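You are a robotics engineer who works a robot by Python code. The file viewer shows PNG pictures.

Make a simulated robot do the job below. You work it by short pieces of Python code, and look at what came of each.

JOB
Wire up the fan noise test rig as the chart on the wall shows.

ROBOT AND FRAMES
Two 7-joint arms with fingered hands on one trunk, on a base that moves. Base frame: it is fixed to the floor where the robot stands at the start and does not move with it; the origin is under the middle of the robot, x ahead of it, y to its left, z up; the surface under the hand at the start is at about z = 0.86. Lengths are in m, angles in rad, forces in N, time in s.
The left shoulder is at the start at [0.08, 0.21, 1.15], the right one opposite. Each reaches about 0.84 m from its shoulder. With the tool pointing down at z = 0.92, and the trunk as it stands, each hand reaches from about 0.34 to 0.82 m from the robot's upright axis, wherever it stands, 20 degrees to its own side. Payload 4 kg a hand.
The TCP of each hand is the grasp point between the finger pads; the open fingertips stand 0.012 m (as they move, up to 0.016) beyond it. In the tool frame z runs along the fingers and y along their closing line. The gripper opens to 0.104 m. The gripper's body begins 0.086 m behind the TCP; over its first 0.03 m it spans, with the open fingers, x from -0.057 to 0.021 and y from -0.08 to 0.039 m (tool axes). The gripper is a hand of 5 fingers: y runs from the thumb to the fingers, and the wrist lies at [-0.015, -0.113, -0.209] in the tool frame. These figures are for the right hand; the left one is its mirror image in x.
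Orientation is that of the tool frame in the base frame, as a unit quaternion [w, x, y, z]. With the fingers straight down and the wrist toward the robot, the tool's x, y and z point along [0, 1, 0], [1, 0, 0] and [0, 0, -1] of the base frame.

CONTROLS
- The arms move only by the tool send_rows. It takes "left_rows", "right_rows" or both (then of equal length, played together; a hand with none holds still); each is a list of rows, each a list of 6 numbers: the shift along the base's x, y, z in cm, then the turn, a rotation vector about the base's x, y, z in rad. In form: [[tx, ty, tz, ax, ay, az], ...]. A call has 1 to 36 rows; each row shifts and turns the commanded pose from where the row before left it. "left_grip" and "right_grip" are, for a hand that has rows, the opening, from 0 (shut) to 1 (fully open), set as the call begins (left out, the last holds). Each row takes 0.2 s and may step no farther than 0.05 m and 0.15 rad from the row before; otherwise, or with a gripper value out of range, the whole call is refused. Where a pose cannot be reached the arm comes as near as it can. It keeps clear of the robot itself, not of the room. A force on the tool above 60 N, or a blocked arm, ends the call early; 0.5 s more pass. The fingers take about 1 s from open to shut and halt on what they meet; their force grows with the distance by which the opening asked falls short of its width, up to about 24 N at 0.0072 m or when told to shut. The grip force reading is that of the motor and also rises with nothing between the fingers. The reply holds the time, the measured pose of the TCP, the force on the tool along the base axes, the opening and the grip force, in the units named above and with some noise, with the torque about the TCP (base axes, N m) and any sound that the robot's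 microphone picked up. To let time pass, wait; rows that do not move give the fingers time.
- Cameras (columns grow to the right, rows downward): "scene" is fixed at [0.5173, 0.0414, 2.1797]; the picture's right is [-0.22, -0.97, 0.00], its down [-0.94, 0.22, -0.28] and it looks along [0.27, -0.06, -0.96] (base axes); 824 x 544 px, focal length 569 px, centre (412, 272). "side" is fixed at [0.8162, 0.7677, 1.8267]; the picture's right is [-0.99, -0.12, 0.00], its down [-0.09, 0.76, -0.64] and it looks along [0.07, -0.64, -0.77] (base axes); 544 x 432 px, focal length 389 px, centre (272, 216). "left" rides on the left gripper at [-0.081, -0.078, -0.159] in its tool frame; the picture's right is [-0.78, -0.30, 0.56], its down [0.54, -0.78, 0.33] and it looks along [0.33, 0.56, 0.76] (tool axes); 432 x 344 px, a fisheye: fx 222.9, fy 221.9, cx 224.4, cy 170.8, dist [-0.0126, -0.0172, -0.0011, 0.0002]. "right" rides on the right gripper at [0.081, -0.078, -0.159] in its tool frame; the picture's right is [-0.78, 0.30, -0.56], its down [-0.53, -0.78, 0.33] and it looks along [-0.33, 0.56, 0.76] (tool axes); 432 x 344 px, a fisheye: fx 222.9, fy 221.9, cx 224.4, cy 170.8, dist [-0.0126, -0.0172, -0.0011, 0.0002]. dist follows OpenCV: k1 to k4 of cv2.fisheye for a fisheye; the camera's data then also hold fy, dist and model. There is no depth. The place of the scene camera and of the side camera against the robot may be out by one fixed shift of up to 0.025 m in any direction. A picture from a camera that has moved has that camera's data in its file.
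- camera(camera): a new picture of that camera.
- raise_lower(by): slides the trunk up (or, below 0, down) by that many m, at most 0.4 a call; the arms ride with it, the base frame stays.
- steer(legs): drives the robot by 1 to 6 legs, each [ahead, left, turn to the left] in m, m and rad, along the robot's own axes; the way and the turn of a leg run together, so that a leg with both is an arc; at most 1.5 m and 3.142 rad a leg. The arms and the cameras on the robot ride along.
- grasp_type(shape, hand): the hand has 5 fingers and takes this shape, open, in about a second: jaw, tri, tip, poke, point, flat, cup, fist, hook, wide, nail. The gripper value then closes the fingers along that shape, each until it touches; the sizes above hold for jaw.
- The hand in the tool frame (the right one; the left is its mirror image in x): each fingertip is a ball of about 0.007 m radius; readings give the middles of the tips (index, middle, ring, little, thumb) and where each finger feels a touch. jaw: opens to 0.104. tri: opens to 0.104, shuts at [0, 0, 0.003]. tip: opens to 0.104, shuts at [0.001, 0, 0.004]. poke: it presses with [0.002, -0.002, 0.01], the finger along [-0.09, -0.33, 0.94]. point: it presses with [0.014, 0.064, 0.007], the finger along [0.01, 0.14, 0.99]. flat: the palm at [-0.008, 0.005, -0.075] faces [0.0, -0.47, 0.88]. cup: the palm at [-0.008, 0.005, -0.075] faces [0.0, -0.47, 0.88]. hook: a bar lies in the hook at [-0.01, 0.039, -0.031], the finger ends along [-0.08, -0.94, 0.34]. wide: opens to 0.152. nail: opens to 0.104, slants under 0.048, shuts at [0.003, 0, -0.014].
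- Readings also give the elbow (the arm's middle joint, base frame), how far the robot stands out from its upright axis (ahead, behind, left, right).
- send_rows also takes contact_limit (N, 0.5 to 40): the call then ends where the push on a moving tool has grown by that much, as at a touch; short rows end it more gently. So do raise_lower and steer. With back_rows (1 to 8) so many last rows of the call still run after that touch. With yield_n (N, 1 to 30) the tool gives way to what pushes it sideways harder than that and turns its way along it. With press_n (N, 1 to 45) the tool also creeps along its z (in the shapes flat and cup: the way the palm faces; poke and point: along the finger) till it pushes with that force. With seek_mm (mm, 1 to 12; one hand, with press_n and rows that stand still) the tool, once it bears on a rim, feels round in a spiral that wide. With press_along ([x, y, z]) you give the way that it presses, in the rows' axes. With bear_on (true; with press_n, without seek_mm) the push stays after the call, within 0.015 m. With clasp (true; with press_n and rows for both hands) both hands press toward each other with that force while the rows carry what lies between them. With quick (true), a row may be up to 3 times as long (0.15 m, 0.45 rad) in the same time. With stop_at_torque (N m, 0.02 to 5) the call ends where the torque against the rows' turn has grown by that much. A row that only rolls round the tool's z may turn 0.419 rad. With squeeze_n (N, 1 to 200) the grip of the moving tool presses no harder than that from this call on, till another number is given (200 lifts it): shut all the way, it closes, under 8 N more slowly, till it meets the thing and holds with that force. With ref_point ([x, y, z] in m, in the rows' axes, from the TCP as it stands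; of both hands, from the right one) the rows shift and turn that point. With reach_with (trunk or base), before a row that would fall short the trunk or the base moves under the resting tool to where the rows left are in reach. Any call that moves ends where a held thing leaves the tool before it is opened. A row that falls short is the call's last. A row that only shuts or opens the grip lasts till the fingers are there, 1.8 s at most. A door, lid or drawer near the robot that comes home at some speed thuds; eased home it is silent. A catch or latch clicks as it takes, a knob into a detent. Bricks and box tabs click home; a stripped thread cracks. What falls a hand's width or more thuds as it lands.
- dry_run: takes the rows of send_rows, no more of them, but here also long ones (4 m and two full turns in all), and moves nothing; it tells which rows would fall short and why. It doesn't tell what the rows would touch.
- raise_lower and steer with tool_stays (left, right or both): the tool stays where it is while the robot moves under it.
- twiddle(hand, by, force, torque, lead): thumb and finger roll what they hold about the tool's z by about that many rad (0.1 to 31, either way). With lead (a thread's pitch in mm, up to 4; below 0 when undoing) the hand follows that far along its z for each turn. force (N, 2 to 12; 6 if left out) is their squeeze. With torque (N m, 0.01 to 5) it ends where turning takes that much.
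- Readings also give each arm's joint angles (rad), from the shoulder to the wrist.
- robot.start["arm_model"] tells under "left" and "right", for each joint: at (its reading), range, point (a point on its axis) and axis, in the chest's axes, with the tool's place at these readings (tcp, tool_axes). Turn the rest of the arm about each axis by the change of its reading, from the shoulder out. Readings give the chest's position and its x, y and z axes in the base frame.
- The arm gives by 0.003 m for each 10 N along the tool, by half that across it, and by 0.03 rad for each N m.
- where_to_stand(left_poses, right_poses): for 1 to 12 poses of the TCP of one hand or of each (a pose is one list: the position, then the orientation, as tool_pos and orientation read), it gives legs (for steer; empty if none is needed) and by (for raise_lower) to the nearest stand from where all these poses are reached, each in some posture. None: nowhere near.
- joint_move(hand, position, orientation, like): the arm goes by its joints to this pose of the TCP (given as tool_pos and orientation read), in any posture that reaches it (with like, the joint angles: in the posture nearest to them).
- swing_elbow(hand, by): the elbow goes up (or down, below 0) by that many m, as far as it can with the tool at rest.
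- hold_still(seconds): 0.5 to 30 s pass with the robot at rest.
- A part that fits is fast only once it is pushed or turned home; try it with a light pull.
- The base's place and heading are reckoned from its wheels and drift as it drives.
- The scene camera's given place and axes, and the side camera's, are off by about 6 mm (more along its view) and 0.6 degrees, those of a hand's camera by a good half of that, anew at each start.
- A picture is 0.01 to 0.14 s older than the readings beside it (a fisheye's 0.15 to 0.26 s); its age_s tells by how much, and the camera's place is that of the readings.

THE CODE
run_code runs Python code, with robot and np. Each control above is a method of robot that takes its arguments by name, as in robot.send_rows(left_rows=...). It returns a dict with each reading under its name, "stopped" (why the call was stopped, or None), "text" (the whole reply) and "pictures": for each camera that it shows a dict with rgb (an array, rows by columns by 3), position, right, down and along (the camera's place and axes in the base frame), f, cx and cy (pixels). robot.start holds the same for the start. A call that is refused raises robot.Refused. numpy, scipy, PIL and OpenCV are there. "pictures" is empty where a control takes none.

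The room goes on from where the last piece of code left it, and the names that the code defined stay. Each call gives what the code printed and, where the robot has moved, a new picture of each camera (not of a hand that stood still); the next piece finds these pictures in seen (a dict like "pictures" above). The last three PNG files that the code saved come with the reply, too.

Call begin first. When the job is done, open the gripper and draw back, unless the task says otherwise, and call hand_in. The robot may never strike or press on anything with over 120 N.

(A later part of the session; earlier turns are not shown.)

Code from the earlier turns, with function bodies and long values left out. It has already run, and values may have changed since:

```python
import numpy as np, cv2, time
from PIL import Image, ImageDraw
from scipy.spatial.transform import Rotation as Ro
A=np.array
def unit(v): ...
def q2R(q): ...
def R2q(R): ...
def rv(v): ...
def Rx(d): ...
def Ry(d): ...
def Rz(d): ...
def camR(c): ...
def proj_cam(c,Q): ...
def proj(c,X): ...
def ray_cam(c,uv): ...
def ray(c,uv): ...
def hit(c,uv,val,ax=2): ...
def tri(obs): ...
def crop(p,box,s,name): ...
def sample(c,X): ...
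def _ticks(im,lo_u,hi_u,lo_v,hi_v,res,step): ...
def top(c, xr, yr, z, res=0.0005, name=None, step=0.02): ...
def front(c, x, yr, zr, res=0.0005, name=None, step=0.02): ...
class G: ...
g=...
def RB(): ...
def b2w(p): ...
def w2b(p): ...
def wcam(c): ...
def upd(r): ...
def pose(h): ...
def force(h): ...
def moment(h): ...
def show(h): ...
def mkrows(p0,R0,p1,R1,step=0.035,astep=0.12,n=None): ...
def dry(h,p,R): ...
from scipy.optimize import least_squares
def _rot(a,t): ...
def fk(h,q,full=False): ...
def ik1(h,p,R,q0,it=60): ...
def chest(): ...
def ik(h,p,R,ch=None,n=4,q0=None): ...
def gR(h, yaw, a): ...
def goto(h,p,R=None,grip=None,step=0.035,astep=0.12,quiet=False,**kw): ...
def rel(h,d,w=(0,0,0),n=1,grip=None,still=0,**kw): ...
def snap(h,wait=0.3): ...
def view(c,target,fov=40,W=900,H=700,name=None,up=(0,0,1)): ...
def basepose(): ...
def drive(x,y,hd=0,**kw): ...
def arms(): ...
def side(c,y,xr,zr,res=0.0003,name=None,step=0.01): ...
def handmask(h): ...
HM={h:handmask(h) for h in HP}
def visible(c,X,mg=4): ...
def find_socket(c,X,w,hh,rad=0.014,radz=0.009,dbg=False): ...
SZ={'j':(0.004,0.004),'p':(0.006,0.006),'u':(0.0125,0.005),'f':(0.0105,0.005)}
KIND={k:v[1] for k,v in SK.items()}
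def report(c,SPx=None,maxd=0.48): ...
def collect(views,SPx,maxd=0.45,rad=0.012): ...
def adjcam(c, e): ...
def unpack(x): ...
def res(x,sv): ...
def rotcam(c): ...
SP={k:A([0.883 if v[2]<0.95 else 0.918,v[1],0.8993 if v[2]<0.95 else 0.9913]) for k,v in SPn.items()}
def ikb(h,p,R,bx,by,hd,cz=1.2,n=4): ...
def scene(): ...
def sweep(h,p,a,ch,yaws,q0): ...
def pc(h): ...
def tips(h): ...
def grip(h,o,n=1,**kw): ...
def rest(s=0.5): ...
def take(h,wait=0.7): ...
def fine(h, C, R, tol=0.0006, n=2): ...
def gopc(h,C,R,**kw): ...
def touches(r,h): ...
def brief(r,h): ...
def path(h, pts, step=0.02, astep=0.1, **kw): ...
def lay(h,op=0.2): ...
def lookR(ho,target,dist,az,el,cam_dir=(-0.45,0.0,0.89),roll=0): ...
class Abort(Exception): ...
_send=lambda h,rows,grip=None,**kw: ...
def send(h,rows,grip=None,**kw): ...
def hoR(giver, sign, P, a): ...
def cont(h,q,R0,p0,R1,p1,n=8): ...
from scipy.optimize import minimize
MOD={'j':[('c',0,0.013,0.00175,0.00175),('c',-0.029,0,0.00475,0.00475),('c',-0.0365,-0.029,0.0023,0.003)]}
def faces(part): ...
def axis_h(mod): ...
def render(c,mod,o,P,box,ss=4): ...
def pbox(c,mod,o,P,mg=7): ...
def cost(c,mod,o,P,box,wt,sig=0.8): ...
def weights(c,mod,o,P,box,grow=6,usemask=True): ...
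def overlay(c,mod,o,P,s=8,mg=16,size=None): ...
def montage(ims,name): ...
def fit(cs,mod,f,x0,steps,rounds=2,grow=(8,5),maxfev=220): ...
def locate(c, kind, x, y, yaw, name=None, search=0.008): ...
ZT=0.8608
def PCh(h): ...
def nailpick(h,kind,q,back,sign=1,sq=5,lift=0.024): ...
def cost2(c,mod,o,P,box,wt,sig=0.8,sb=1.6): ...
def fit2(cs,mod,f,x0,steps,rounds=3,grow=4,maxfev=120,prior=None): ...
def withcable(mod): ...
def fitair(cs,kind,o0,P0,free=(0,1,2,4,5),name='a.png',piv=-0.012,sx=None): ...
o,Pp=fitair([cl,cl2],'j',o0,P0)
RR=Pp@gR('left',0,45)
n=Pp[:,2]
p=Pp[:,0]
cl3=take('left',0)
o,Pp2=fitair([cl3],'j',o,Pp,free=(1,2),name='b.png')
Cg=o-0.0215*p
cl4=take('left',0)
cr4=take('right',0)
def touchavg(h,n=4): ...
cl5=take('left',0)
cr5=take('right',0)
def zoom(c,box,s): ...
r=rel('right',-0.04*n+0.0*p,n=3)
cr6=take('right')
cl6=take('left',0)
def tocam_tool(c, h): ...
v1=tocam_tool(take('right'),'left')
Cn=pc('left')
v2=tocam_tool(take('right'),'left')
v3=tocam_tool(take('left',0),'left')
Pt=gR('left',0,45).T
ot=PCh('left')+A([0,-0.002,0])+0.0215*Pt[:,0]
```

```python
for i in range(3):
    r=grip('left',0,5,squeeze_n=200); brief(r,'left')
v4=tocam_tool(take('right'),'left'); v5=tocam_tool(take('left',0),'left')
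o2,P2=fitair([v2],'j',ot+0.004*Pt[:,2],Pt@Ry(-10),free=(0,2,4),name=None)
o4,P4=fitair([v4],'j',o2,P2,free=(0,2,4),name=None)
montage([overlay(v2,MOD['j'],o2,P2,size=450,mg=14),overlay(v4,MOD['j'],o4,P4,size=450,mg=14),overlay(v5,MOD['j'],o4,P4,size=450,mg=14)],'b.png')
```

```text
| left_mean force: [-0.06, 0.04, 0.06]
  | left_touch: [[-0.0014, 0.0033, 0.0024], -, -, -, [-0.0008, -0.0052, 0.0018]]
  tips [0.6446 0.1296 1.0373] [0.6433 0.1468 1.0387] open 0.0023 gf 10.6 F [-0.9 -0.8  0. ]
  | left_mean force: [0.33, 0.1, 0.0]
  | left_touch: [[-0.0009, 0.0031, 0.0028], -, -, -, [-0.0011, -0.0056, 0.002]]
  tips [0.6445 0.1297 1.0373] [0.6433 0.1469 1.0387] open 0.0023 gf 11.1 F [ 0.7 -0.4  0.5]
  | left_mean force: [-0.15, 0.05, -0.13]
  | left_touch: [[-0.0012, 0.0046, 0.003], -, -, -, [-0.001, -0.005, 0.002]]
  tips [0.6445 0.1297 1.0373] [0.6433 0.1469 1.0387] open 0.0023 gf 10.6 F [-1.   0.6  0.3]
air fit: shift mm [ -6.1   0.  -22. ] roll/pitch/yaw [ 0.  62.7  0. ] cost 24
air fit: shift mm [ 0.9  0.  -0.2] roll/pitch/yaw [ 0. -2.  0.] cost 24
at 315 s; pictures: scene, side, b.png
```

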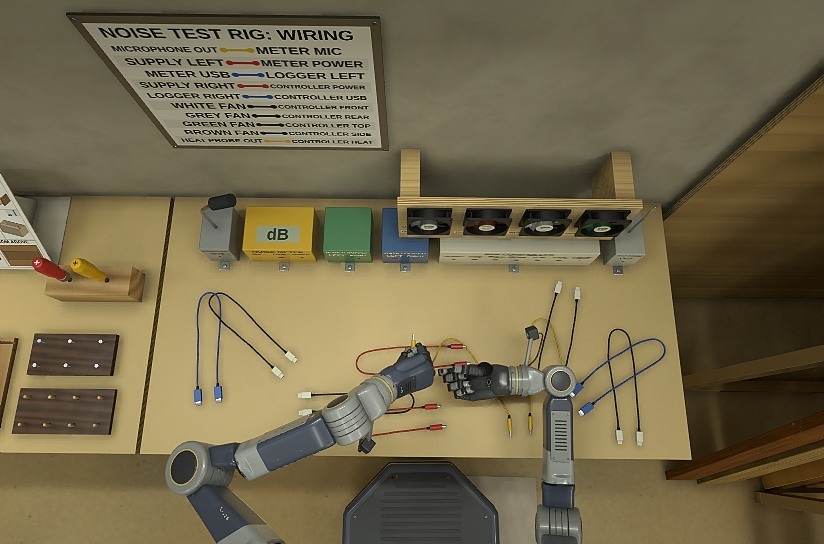

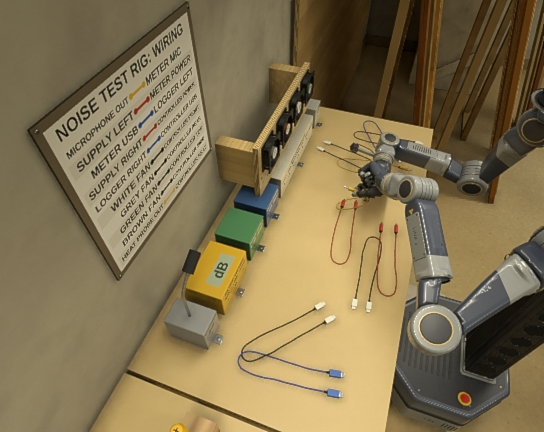

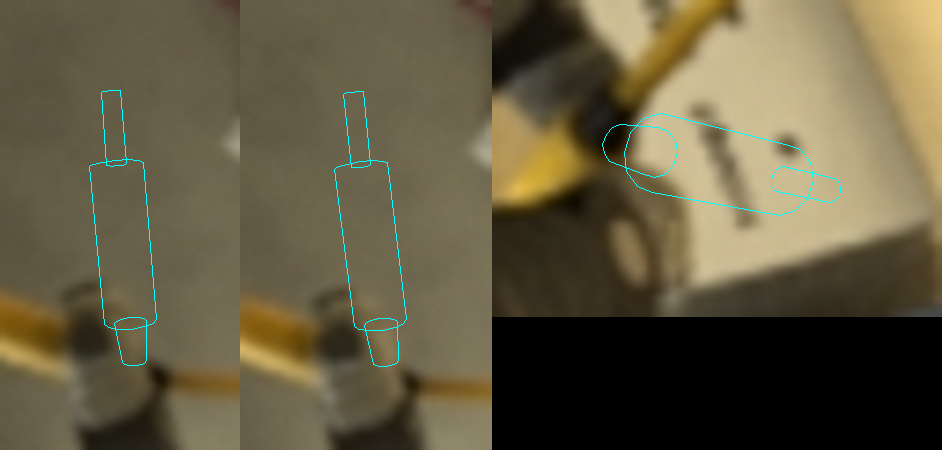

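```python
lib10 = r'''
def frontmask(c,o,P,xcut):
    # 1 where the pixel's ray passes the plug's axis behind xcut
    Hh,W=c['rgb'].shape[:2]; a=proj(c,o+xcut*P[:,0]); d=unit(proj(c,o+(xcut+0.005)*P[:,0])-a)
    u,v=np.meshgrid(np.arange(W),np.arange(Hh)); return (((u-a[0])*d[0]+(v-a[1])*d[1])<0).astype(np.uint8)
def fithand(cs,kind,o0,P0,back,free=(0,1,2,4,5),name='a.png',xcut=None,sp=0.001,extra=(),search=True):
    # the pinch lies `back` behind the front; shifts of the pinch point are held by a prior of sp
    mod=MOD[kind]; free=list(free); pv=A([-back,0,0]); xcut=-(back-0.0095) if xcut is None else xcut
    def f(x):
        d=np.zeros(6); d[free]=x; P=P0@Rz(d[5])@Ry(d[4])@Rx(d[3])
        return o0+P0@(d[:3]+pv)-P@pv,P
    st=A([0.0015,0.0007,0.0007,5,3,3])[free]; x=np.zeros(len(free)); sg=A([0.004,sp,sp,12,25,10])[free]
    for k,gw in enumerate((8,4,4)):
        o,P=f(x); cc=[dict(c,occ=frontmask(c,o,P,xcut)) for c in cs]
        bs=[pbox(c,mod,o,P,gw+2) for c in cc]; ws=[weights(c,mod,o,P,b,gw) for c,b in zip(cc,bs)]
        def F(xx):
            o,P=f(xx); return sum(np.log(cost(c,mod,o,P,b,w,1.1 if k==0 else 0.8)) for c,b,w in zip(cc,bs,ws))+0.04*((xx/sg)**2).sum()
        if k==0 and search:
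            for j in [free.index(i) for i in (4,5,0,4) if i in free]:
                cand=[x+np.eye(len(x))[j]*st[j]*t for t in range(-5,6)]; x=min(cand,key=F)
        n=len(x); s=minimize(lambda z:F(x+z*st),np.zeros(n),method='Nelder-Mead',options=dict(initial_simplex=np.vstack([np.zeros(n),np.eye(n)*(1,-0.7,0.4)[k]]),xatol=0.05,fatol=0.002,maxfev=60+20*n))
        x=x+s.x*st
    d=np.zeros(6); d[free]=x; o,P=f(x); print('hand fit: shift mm',(d[:3]*1e3).round(1),'roll/pitch/yaw',d[3:].round(1),'cost %.2f'%s.fun)
    if name: montage([overlay(c,mod,o,P,size=420,mg=10) for c in list(cs)+list(extra)],name)
    return o,P
'''
open('lib10.py','w').write(lib10); exec(lib10)
t0=time.time()
o2,P2=fithand([v2],'j',ot,Pt,0.0215,free=(0,2,4),name=None)
oh,Ph=fithand([v1,v4],'j',ot,Pt,0.0215,extra=[v5]); print(time.time()-t0)
```

```text
hand fit: shift mm [-0.5  0.   2. ] roll/pitch/yaw [  0.  -12.9   0. ] cost 4.87
hand fit: shift mm [-0.7 -1.4  1.1] roll/pitch/yaw [  0.  -13.4   1.2] cost 10.04
11.075153827667236
at 315 s; pictures: a.png
```

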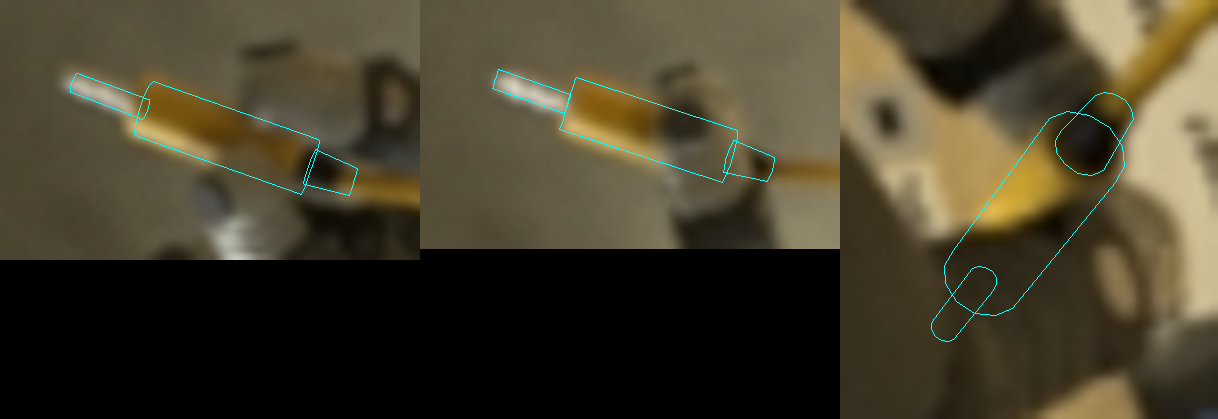

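```python
HOLD={'left':(oh,Ph)}
def slerp(R0,R1,t): return rv(Ro.from_matrix(R1@R0.T).as_rotvec()*t)@R0
R0=pose('right')[1]; R1=gR('right',-60,10)
path('right',[(A([0.58,-0.06,1.06]),R0),(A([0.60,-0.16,1.08]),slerp(R0,R1,0.5)),(A([0.58,-0.22,1.06]),R1)],step=0.03,astep=0.12)
upd(robot.grasp_type(shape='tip',hand='right')); grip('right',0.3,3)
print(dry('left',[0.6,0.08,1.40],gR('left',0,110)).split('\n')[0])
r=path('left',[(A([0.63,0.10,1.12]),gR('left',0,80)),(A([0.60,0.05,1.22]),gR('left',0,105)),(A([0.58,0.02,1.36]),gR('left',0,115))],step=0.02,astep=0.09); brief(r,'left')
r=upd(robot.raise_lower(by=0.08)); brief(r,'left'); rest(1.0); arms()
```

```text
every row is in reach
  | left_touch: [[0.0, 0.0032, 0.0022], -, -, -, [-0.0001, -0.0057, 0.0022]]
  tips [0.5809 0.0137 1.3587] [0.5803 0.0307 1.3587] open 0.0023 gf 10.9 F [0.4 0.6 0. ]
  | left_touch: [[-0.0001, 0.0044, 0.0023], -, -, -, [-0.0004, -0.0055, 0.0023]]
  tips [0.5803 0.0128 1.4379] [0.5797 0.0298 1.4379] open 0.0023 gf 10.5 F [-0.4  0.4 -0.2]
left tcp [0.576 0.02  1.438] elbow [0.513 0.366 1.232] q [0.096, 1.414, -1.141, 2.1, -0.117, -1.18, -0.632]
right tcp [ 0.582 -0.224  1.125] elbow [ 0.241 -0.394  1.194] q [1.477, 1.276, -1.189, 1.948, 1.367, -1.367, -0.194]
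chest [0.138  0.1128 1.2875] base [0.1466 0.105  0.6121]
at 332 s; pictures: scene, right, left, side
```

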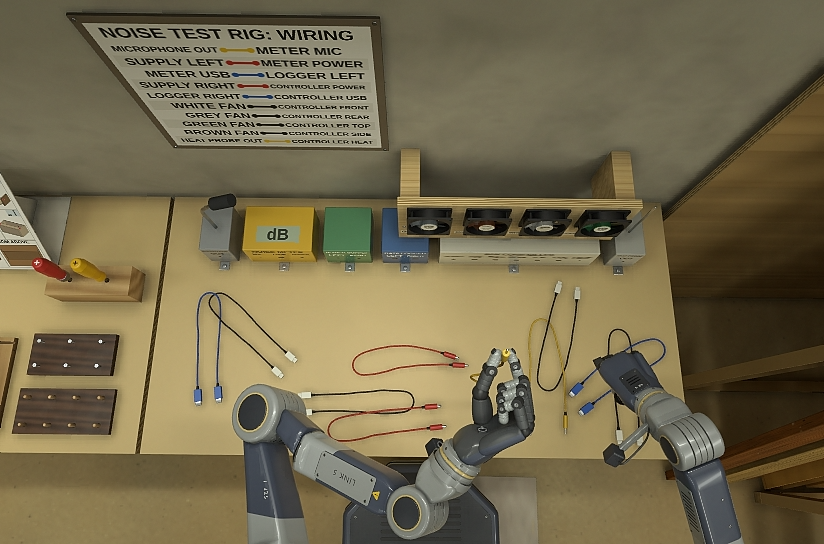

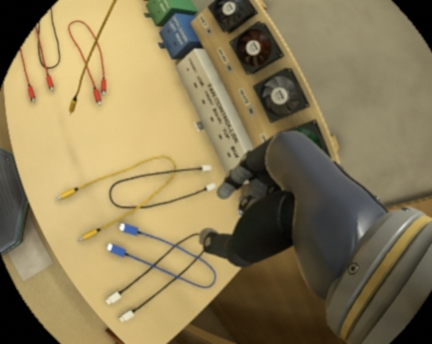

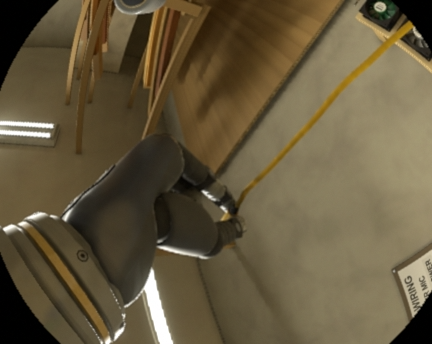

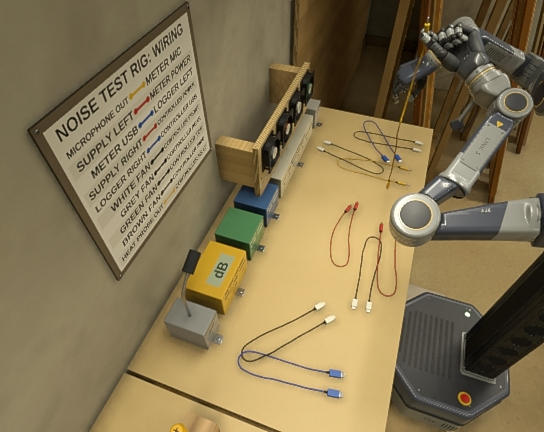

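```python
def hangP(h,az=0):
    # plug nose down; n (toward the taking hand) = its own side, turned by az
    n=Rz(az)@A([0,-1. if h=='right' else 1.,0]); p=A([0,0,-1.]); return np.stack([p,np.cross(n,p),n],1)
rel('left',[0.07,0,0],n=8); rest(1.5)
ca=take('right'); 
Pb=hangP('right',10); RB_=Pb@gR('right',0,55); 
B0=A([0.645,0.02,0.94])
print(dry('right',B0-RB_@PCh('right'),RB_).split('\n')[0])
gopc('right',B0+0.11*Pb[:,2]+[0,0,0.0],RB_,step=0.03); arms()
cb=take('right'); cc=take('right',0.5)
montage([zoom(ca,(20,40,180,200),3),zoom(cb,(100,60,260,220),3),zoom(cc,(100,60,260,220),3)],'a.png')
```

```text
every row is in reach
right t=340.4 p [ 0.5811 -0.2249  1.1241] F [ 0.1 -0.5 -0.1] M [-0.01 -0.    0.  ] open 0.0333 gf 0.0 stop: stopped in row 1 (left hand): the held thing left the tool; the commanded pose is now the measured one
Traceback (most recent call last):
  File "code42", line 10, in <module>
    gopc('right',B0+0.11*Pb[:,2]+[0,0,0.0],RB_,step=0.03); arms()
    ~~~~^^^^^^^^^^^^^^^^^^^^^^^^^^^^^^^^^^^^^^^^^^^^^^^^^
  File "code30", line 8, in send
    show(h); raise Abort(r['stopped'])
             ^^^^^^^^^^^^^^^^^^^^^^^^^
Abort: stopped in row 1 (left hand): the held thing left the tool; the commanded pose is now the measured one
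at 340 s; pictures: scene, left, side
```

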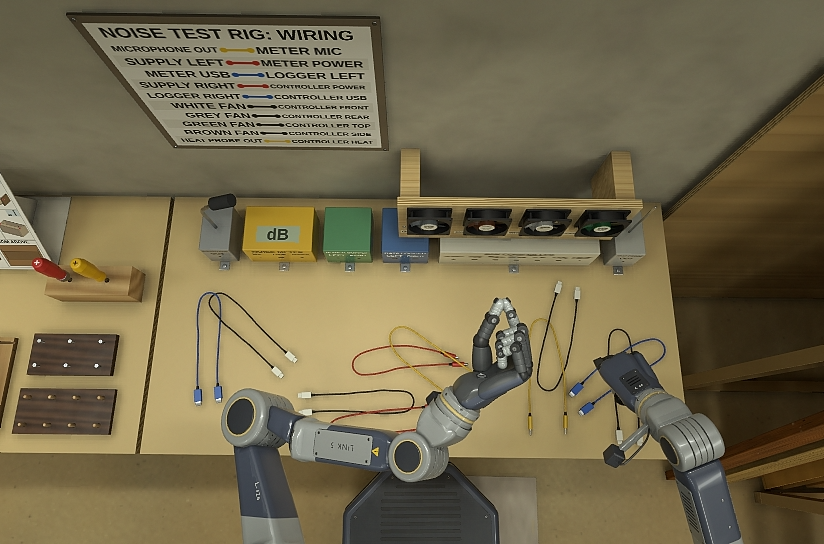

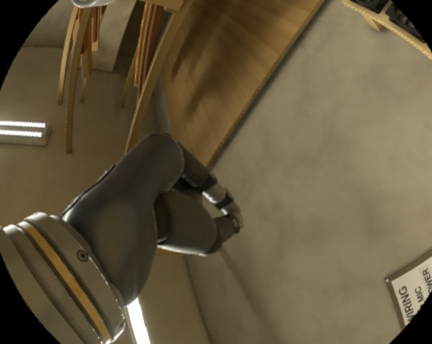

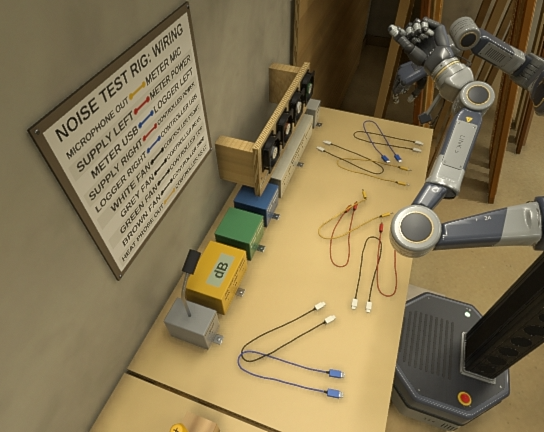

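```python
grip('left',0.3,3)
path('left',[(A([0.62,0.2,1.35]),gR('left',0,85)),(A([0.60,0.42,1.2]),gR('left',30,30))],step=0.04,astep=0.13)
upd(robot.raise_lower(by=-0.07))
upd(robot.grasp_type(shape='nail',hand='right')); grip('right',0.2,4)
gopc('right',(0.70,0.0,0.99),gR('right',-80,0))
c=take('right'); top(c,(0.48,0.8),(-0.06,0.36),0.865,0.0005,'a.png',0.02); arms()
```

```text
left tcp [0.597 0.418 1.134] elbow [0.286 0.593 1.124] q [1.285, 1.306, -0.901, 1.946, 1.478, -1.482, -0.705]
right tcp [ 0.701 -0.002  0.975] elbow [ 0.439 -0.291  1.106] q [0.665, 1.204, -1.36, 1.655, 0.787, -1.318, 0.756]
chest [0.1378 0.1137 1.2168] base [0.1466 0.105  0.6121]
at 354 s; pictures: scene, right, left, side, a.png
```

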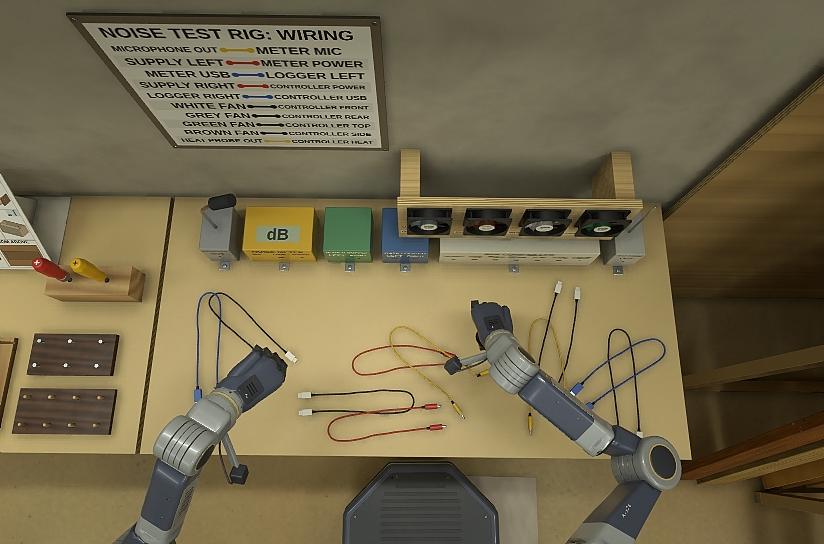

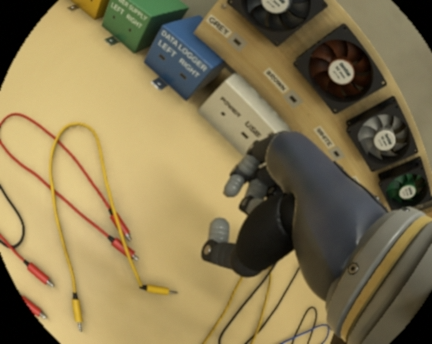

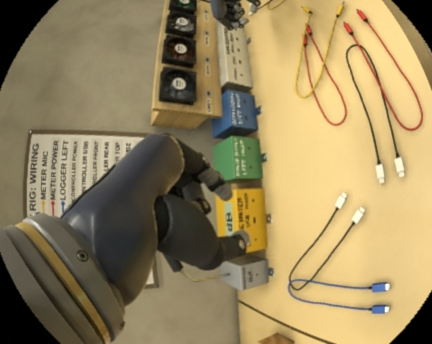

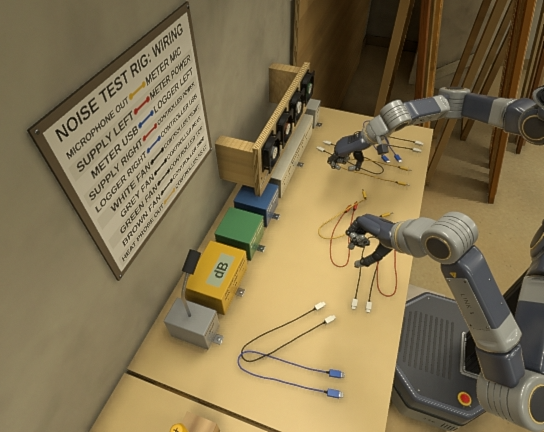

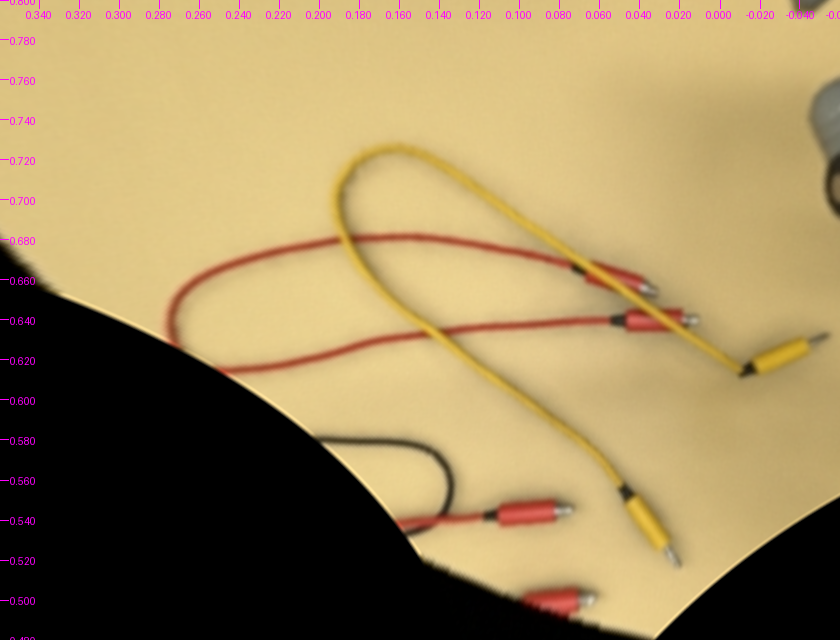

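```python
h='right'; grip(h,0.055,5); c=take(h); ct=tocam_tool(c,h)
ims=[]
for a in (30,35,40,45):
    Pt=gR(h,0,a).T; ot=PCh(h)+A([0,-0.002,0])-0.003*Pt[:,2]+0.023*Pt[:,0]
    ims.append(overlay(ct,MOD['j'],ot,Pt,size=380,mg=16))
montage(ims,'a.png'); print(g.st['right_fingertips']); grip(h,0.2,4);
```

```text
[[0.0038, 0.0107, -0.0138], [-0.0083, -0.0046, -0.048], [-0.0243, -0.007, -0.055], [-0.036, -0.0076, -0.0623], [0.002, -0.011, -0.0154]]
at 358 s; pictures: scene, side, a.png
```

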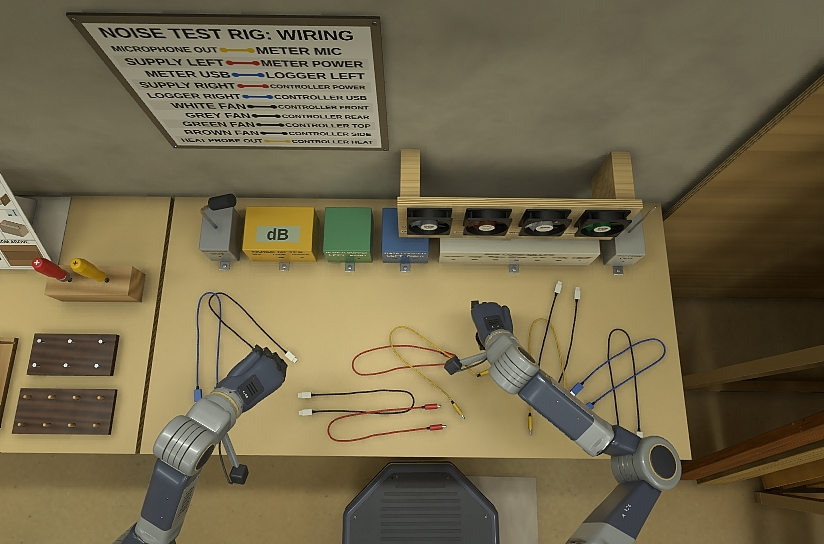

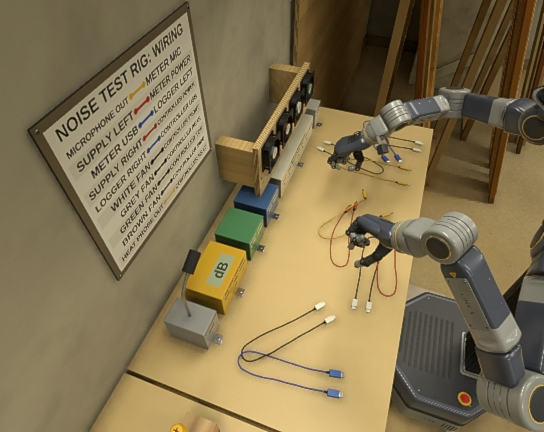

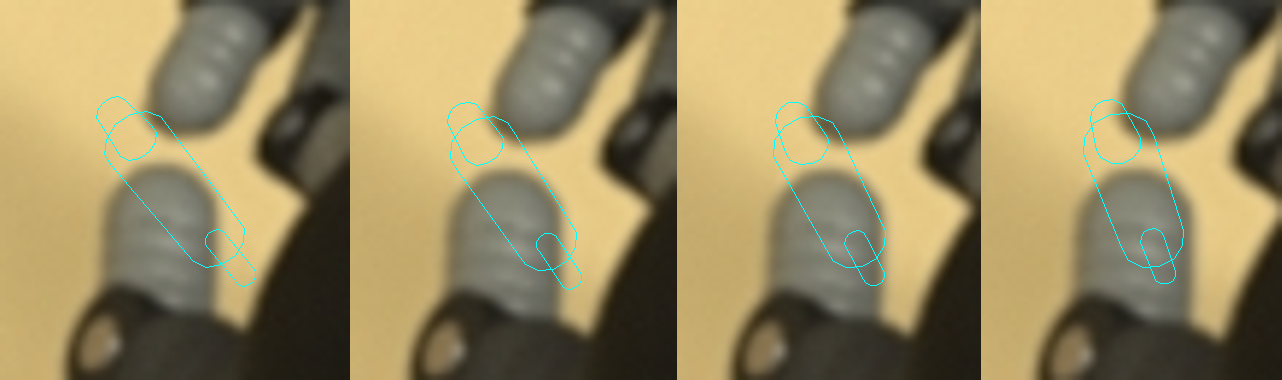

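```python
lib11 = r'''
WID={'j':0.0095}
def topview(h,x,y,gyaw,zh=0.905):
    # put the camera about over (x,y), fingers down
    R=gR(h,gyaw,0); s=1 if h=='right' else -1
    C=A([x,y,zh])-R@A([s*0.058,-0.03,0]); 
    if pc(h)[2]<0.93 and np.linalg.norm((pc(h)-C)[:2])>0.1: rel(h,[0,0,0.04],n=2)
    if np.linalg.norm((pc(h)-C)[:2])>0.1: gopc(h,C+[0,0,0.05],R)
    gopc(h,C,R,step=0.025)
    c=take(h); c['occ']=HM[h]; return c
def nailpick(h,kind,q,back,sign=1,a=0,sq=5,lift=0.024,press=3,roll=0,opx=0.011):
    p=Rz(q[2])@A([1.,0,0]); C=A([q[0],q[1],ZT+0.0075])-back*p
    R=Rz(q[2]+(180 if sign>0 else 0))@Rx(roll)@gR(h,0,a)
    op=(WID[kind]+opx)/0.104
    gopc(h,C+[0,0,0.018],R,grip=op,step=0.015); fine(h,C+[0,0,0.018],R,n=1)
    gopc(h,C+[0,0,0.004],R,step=0.006); fine(h,C+[0,0,0.003],R,n=1)
    r=send(h,[[0.]*6]*8,press_n=press,press_along=[0,0,-1]); brief(r,h)
    r=send(h,[[0.]*6]*7,grip=0,press_n=press,press_along=[0,0,-1],squeeze_n=sq); brief(r,h)
    if lift:
        r=rel(h,[0,0,lift],n=4); brief(r,h)
        if g.st[h+'_opening']<0.002: raise Abort('empty')
def brief(r,h):
    ex=[l for l in r['text'].split('\n') if not l.startswith(('left','right','time','trunk','robot','stands','chest','heard'))]
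    t=r.get(h+'_touch'); tp=tips(h)
    ts='-' if not t else ' '.join('%s%s'%('imrlt'[i],(A(x)*1e3).round(1)) for i,x in enumerate(t) if x is not None)
    print('  tipz %.4f %.4f open %.4f gf %.1f F %s touch %s'%(tp[0][2],tp[1][2],g.st[h+'_opening'],g.st[h+'_grip_force'],force(h).round(1),ts),*ex)
def lay(h,op=0.2,up=0.024):
    z=pc(h)[2]
    if z>0.875: rel(h,[0,0,0.874-z],n=int(np.ceil((z-0.874)/0.008)))
    r=rel(h,[0,0,-0.009],n=6,contact_limit=2.0); print('lay at',pc(h),bool(r['stopped']))
    grip(h,op,4); rel(h,[0,0,up],n=3)
'''
open('lib11.py','w').write(lib11); exec(lib11)
h='right'
c=topview(h,0.622,-0.032,-66); q=locate(c,'j',0.627,-0.043,-66,'a.png',search=0.004)
nailpick(h,'j',q,0.016,sign=-1)
c=take(h,0.5); crop(c,(160,160,280,260),5,'c.png')
```

```text
plug front [ 0.6269 -0.043 ] yaw -67.2 cost 194
  tipz 0.8671 0.8681 open 0.0204 gf 0.1 F [-0.1 -0.8  2.4] touch i[ 5.6 13.7 -7.1]
  tipz 0.8681 0.8687 open 0.0057 gf 5.0 F [-0.5 -1.   2.6] touch i[  4.3   6.  -10.2] t[  3.   -6.  -13.9]
  tipz 0.8901 0.8907 open 0.0056 gf 4.6 F [0.4 1.  0.5] touch i[  2.6   3.3 -12.4] t[  2.8  -6.1 -12.9]
at 370 s; pictures: scene, right, side, a.png, c.png
```

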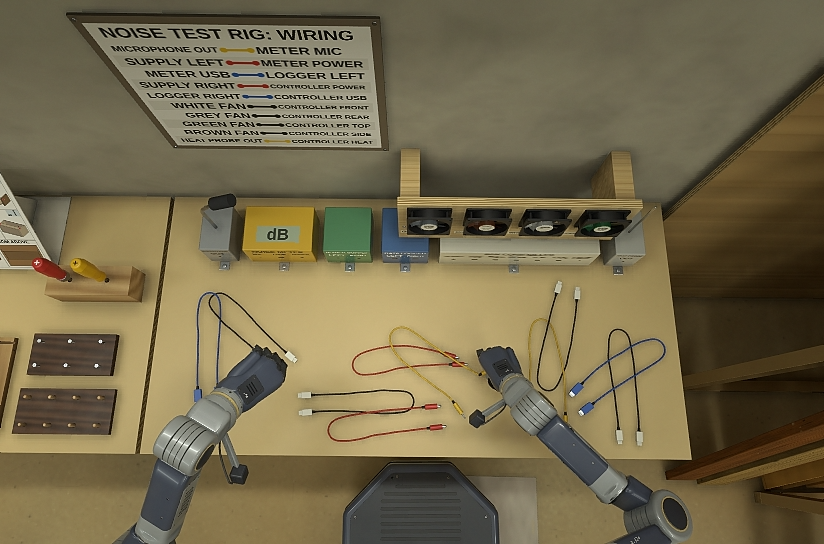

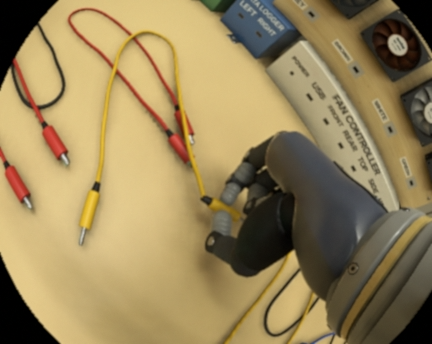

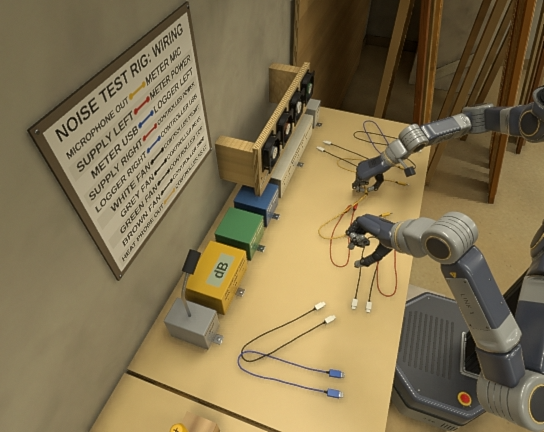

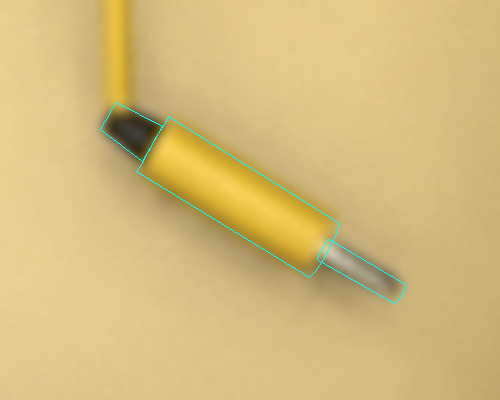

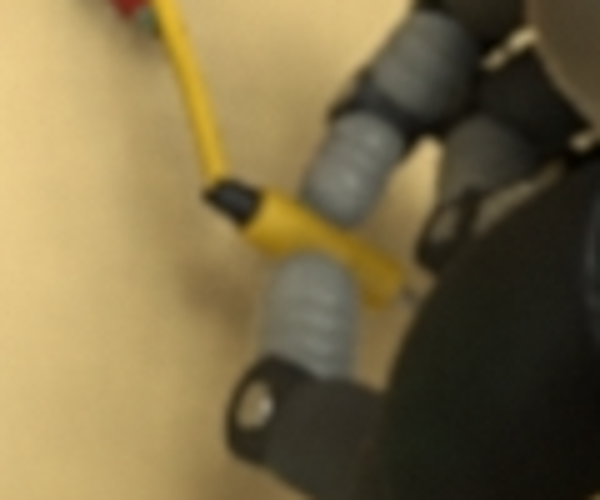

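```python
def hangP(h,az=0):
    n=Rz(az)@A([0,-1. if h=='right' else 1.,0]); p=A([0,0,-1.]); return np.stack([p,np.cross(n,p),n],1)
r=path(h,[(A([0.63,0.0,0.97]),gR(h,-60,15)),(A([0.64,0.06,1.12]),gR(h,-40,55)),(A([0.62,0.06,1.25]),gR(h,-20,80)),(A([0.60,0.05,1.36]),gR(h,-10,85))],step=0.022,astep=0.1); brief(r,h)
r=upd(robot.raise_lower(by=0.09)); brief(r,h)
drive(0.16,0.35,0); r=rest(0.5); brief(r,h); arms()
```

```text
tipz 1.3565 1.3591 open 0.0049 gf 4.7 F [ 0.4 -0.2 -0.5] touch i[  2.8   3.1 -12.4] t[  2.8  -6.2 -12. ]
  tipz 1.4458 1.4483 open 0.0049 gf 5.1 F [-0.6  0.3  0.2] touch i[  2.5   2.9 -12. ] t[  2.9  -5.2 -13.5]
base [0.1604 0.3457 0.8413] None
  tipz 1.4444 1.4454 open 0.0049 gf 4.8 F [ 1.1  0.5 -0.8] touch i[  3.6   2.8 -12.2] t[  2.8  -5.9 -13.6]
left tcp [0.611 0.662 1.222] elbow [0.285 0.838 1.207] q [1.323, 1.286, -0.885, 1.953, 1.503, -1.492, -0.738]
right tcp [0.629 0.292 1.447] elbow [ 0.459 -0.057  1.371] q [0.689, 1.827, -0.826, 2.149, 0.878, -1.314, -0.412]
chest [0.1613 0.3463 1.306 ] base [0.1605 0.3456 0.8413]
at 381 s; pictures: scene, right, left, side
```

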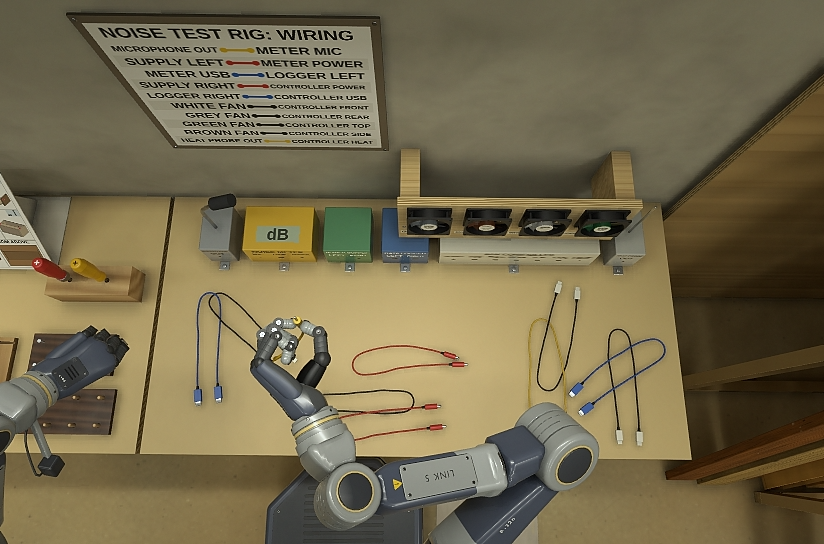

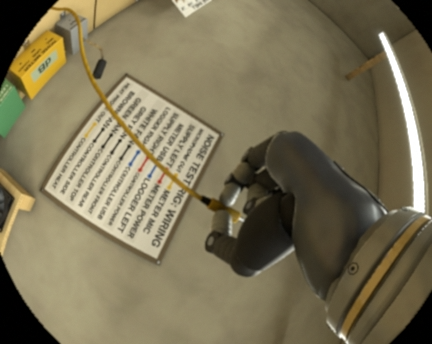

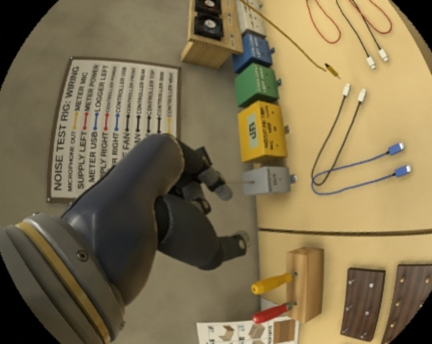

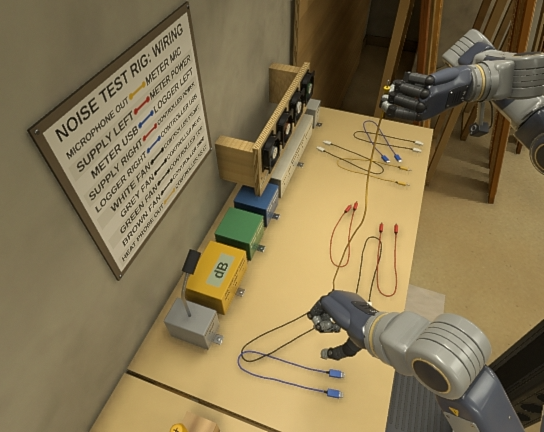

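```python
print(dry(h,A([0.78,0.49,0.856]),gR(h,-35,0)).split('\n')[0])
r=path(h,[(A([0.79,0.35,1.445]),gR(h,-10,85))],step=0.02); rest(1.0)
cl=take('left',0); sd=snap('side',0); 
crop(cl,(200,0,400,130),4,'a.png')
for z in (0.90,0.92,0.94): print(z,proj(cl,[0.79,0.38,z]))
```

```text
every row is in reach
0.9 [293.3579  92.9235]
0.92 [288.0845  91.0706]
0.94 [282.5506  89.1733]
at 390 s; pictures: scene, right, side, a.png
```

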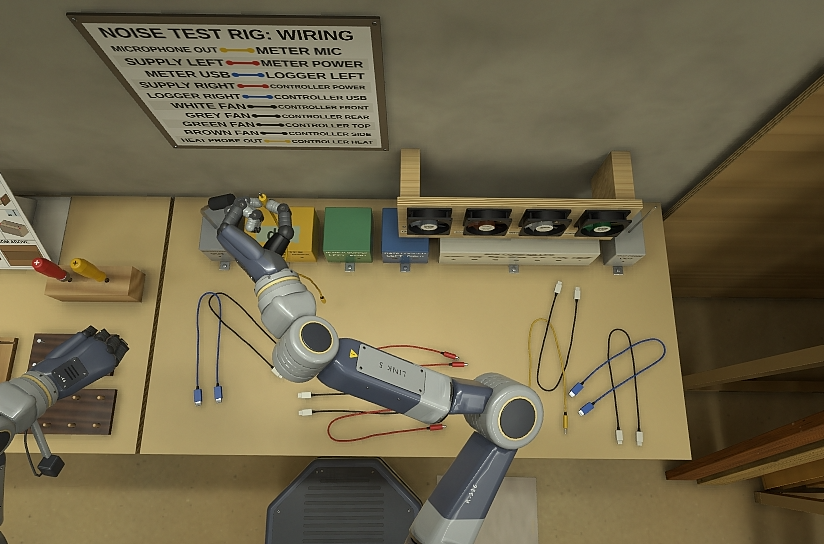

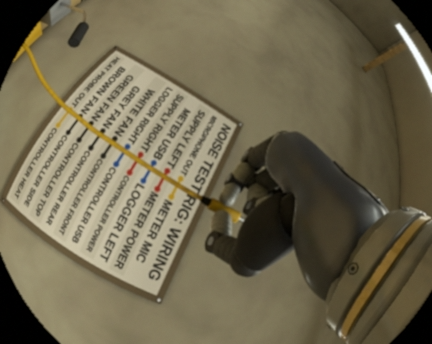

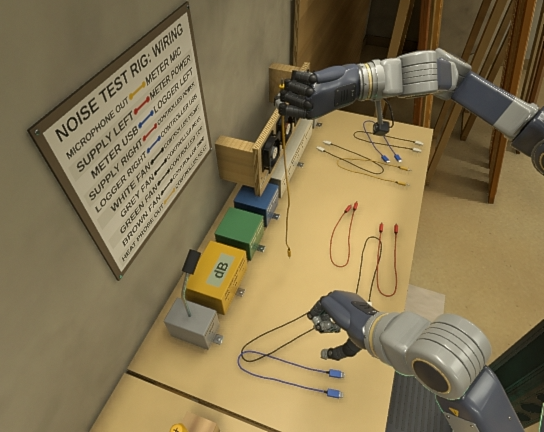

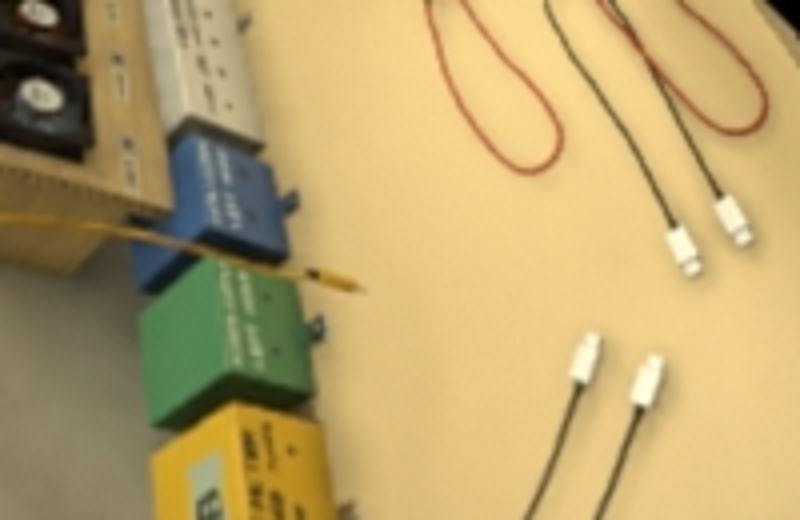

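```python
print(tri([(cl,(291,72.5)),(scene(),(324,302))]))
r=path(h,[(A([0.80,0.40,1.44]),gR(h,-10,85))],step=0.015)
r=upd(robot.raise_lower(by=-0.06))
r=path(h,[(A([0.77,0.40,1.35]),gR(h,-10,80)),(A([0.66,0.40,1.23]),gR(h,-10,65)),(A([0.62,0.43,1.14]),gR(h,-10,45)),(A([0.63,0.47,1.06]),gR(h,-15,30)),(A([0.70,0.49,0.98]),gR(h,-25,10))],step=0.018,astep=0.08); brief(r,h); arms()
r=upd(robot.raise_lower(by=-0.03))
r=path(h,[(A([0.78,0.49,0.895]),gR(h,-30,0))],step=0.015,astep=0.08); brief(r,h); arms()
c=take(h,0.5)
```

```text
(array([0.7635, 0.3386, 0.9258]), [[-0.3, 0.3], [0.3, 0.5]])
  tipz 0.9773 0.9784 open 0.0050 gf 5.5 F [0.3 0.3 0. ] touch i[  2.7   2.8 -11.8] t[  3.1  -5.8 -14. ]
left tcp [0.612 0.662 1.162] elbow [0.283 0.837 1.15 ] q [1.321, 1.286, -0.881, 1.955, 1.501, -1.496, -0.737]
right tcp [0.704 0.489 0.964] elbow [0.514 0.122 1.124] q [-0.003, 1.164, -1.216, 1.19, 0.927, -1.066, -0.079]
chest [0.16   0.3478 1.2456] base [0.1605 0.3456 0.8413]
  tipz 0.8931 0.8940 open 0.0050 gf 5.0 F [ 0.9 -0.5  0.7] touch i[  3.8   2.3 -11.9] t[  2.9  -6.4 -13.5]
left tcp [0.611 0.662 1.131] elbow [0.284 0.837 1.119] q [1.321, 1.285, -0.881, 1.957, 1.501, -1.494, -0.735]
right tcp [0.783 0.492 0.879] elbow [0.514 0.182 1.097] q [-0.208, 1.201, -1.037, 0.543, 1.206, -0.908, -0.459]
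chest [0.1607 0.3469 1.2166] base [0.1605 0.3456 0.8413]
at 405 s; pictures: scene, right, left, side
```

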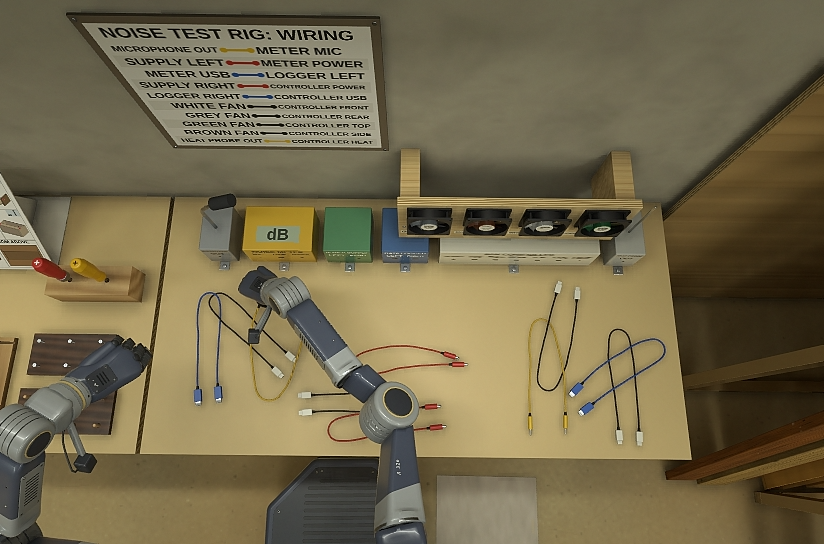

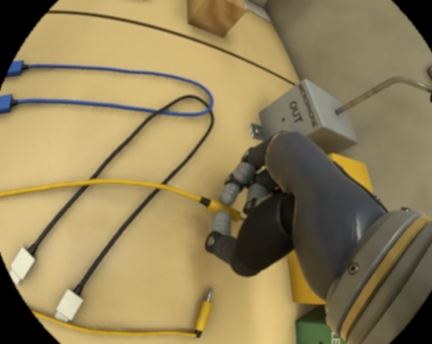

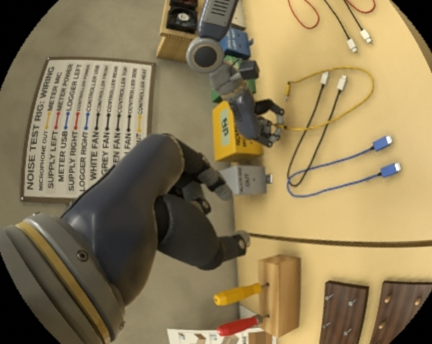

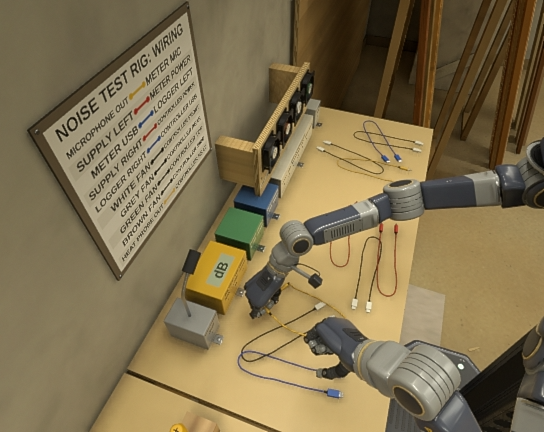

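```python
lib12 = r'''
def reloc(cs,keys=None,maxd=0.40,rad=0.014,apply=True,rot=True):
    # correct the bench frame (x, y, turn) from sockets seen in pictures cs
    obs=[]
    for c in cs:
        for k,X in SP.items():
            if (keys and k not in keys) or k in USED or k=='heat' and not g.heat_ok: continue
            if visible(c,X,7) and np.linalg.norm(X-c['position'])<maxd:
                Y,s=find_socket(c,X,*SZ[KIND[k]],rad=rad)
                if s>0.15: obs.append((c,k,proj(c,Y)))
    m=np.mean([SP[k] for c,k,uv in obs],0)
    def T(x,X): return m+rv([0,0,x[3]])@(X-m)+x[:3]
    def res(x): return np.r_[np.concatenate([(proj(c,T(x,SP[k]))-uv)/0.25 for c,k,uv in obs]),x[:2]/0.01,x[2]/0.003,x[3]/(0.01 if rot else 1e-4)]
    s=least_squares(res,np.zeros(4),x_scale=0.001,loss='soft_l1'); x=s.x
    print('reloc n=%d shift mm'%len(obs),(x[:3]*1e3).round(1),'turn deg %.2f'%np.degrees(x[3]),'rms px %.2f'%(res(x)[:-4].std()*0.25),sorted({k for c,k,uv in obs}))
    if apply:
        Rr=rv([0,0,x[3]]); t=m-Rr@m+A([x[0],x[1],0]); g.t=g.t+RB()@t; g.th+=x[3]
    return x
USED=set(); g.heat_ok=False
'''
open('lib12.py','w').write(lib12); exec(lib12)
lay('right')
path('right',[(A([0.76,0.44,0.96]),gR('right',-30,10)),(A([0.66,0.18,1.06]),gR('right',-10,40))],step=0.035)
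h='left'; upd(robot.grasp_type(shape='nail',hand=h)); grip(h,0.2,4)
gopc(h,(0.72,0.60,1.02),gR(h,0,33)); gopc(h,(0.79,0.58,0.965),gR(h,0,33)); c1=take(h)
gopc(h,(0.78,0.46,0.965),gR(h,0,33)); c2=take(h); arms()
report(c1); report(c2); reloc([c1,c2])
c=take(h,0); report(c); top(c,(0.66,0.88),(0.32,0.58),0.8655,0.0004,'a.png',0.02)
```

```text
lay at [0.782  0.4901 0.8687] True
left tcp [0.791 0.461 0.955] elbow [0.437 0.721 1.068] q [0.604, 1.077, -1.152, 1.269, 1.367, -1.028, -1.368]
right tcp [0.671 0.176 1.051] elbow [ 0.351 -0.101  1.069] q [1.087, 1.08, -1.197, 2.0, 1.18, -1.169, -0.906]
chest [0.1601 0.3448 1.2177] base [0.1605 0.3456 0.8413]
left [0.645 0.655 1.044] sL(-4.7,-0.9) sR(-5.4,-0.9)
left [0.638 0.535 1.043] mMIC(-2.6,-1.8) lL(-5.5,-0.9)
reloc n=1 shift mm [-2.4 -2.3 -0.3] turn deg 0.00 rms px 0.00 ['mMIC']
left [0.641 0.538 1.043] mMIC(0.0,-0.3) lL(0.2,0.5)
at 423 s; pictures: scene, right, left, side, a.png
```

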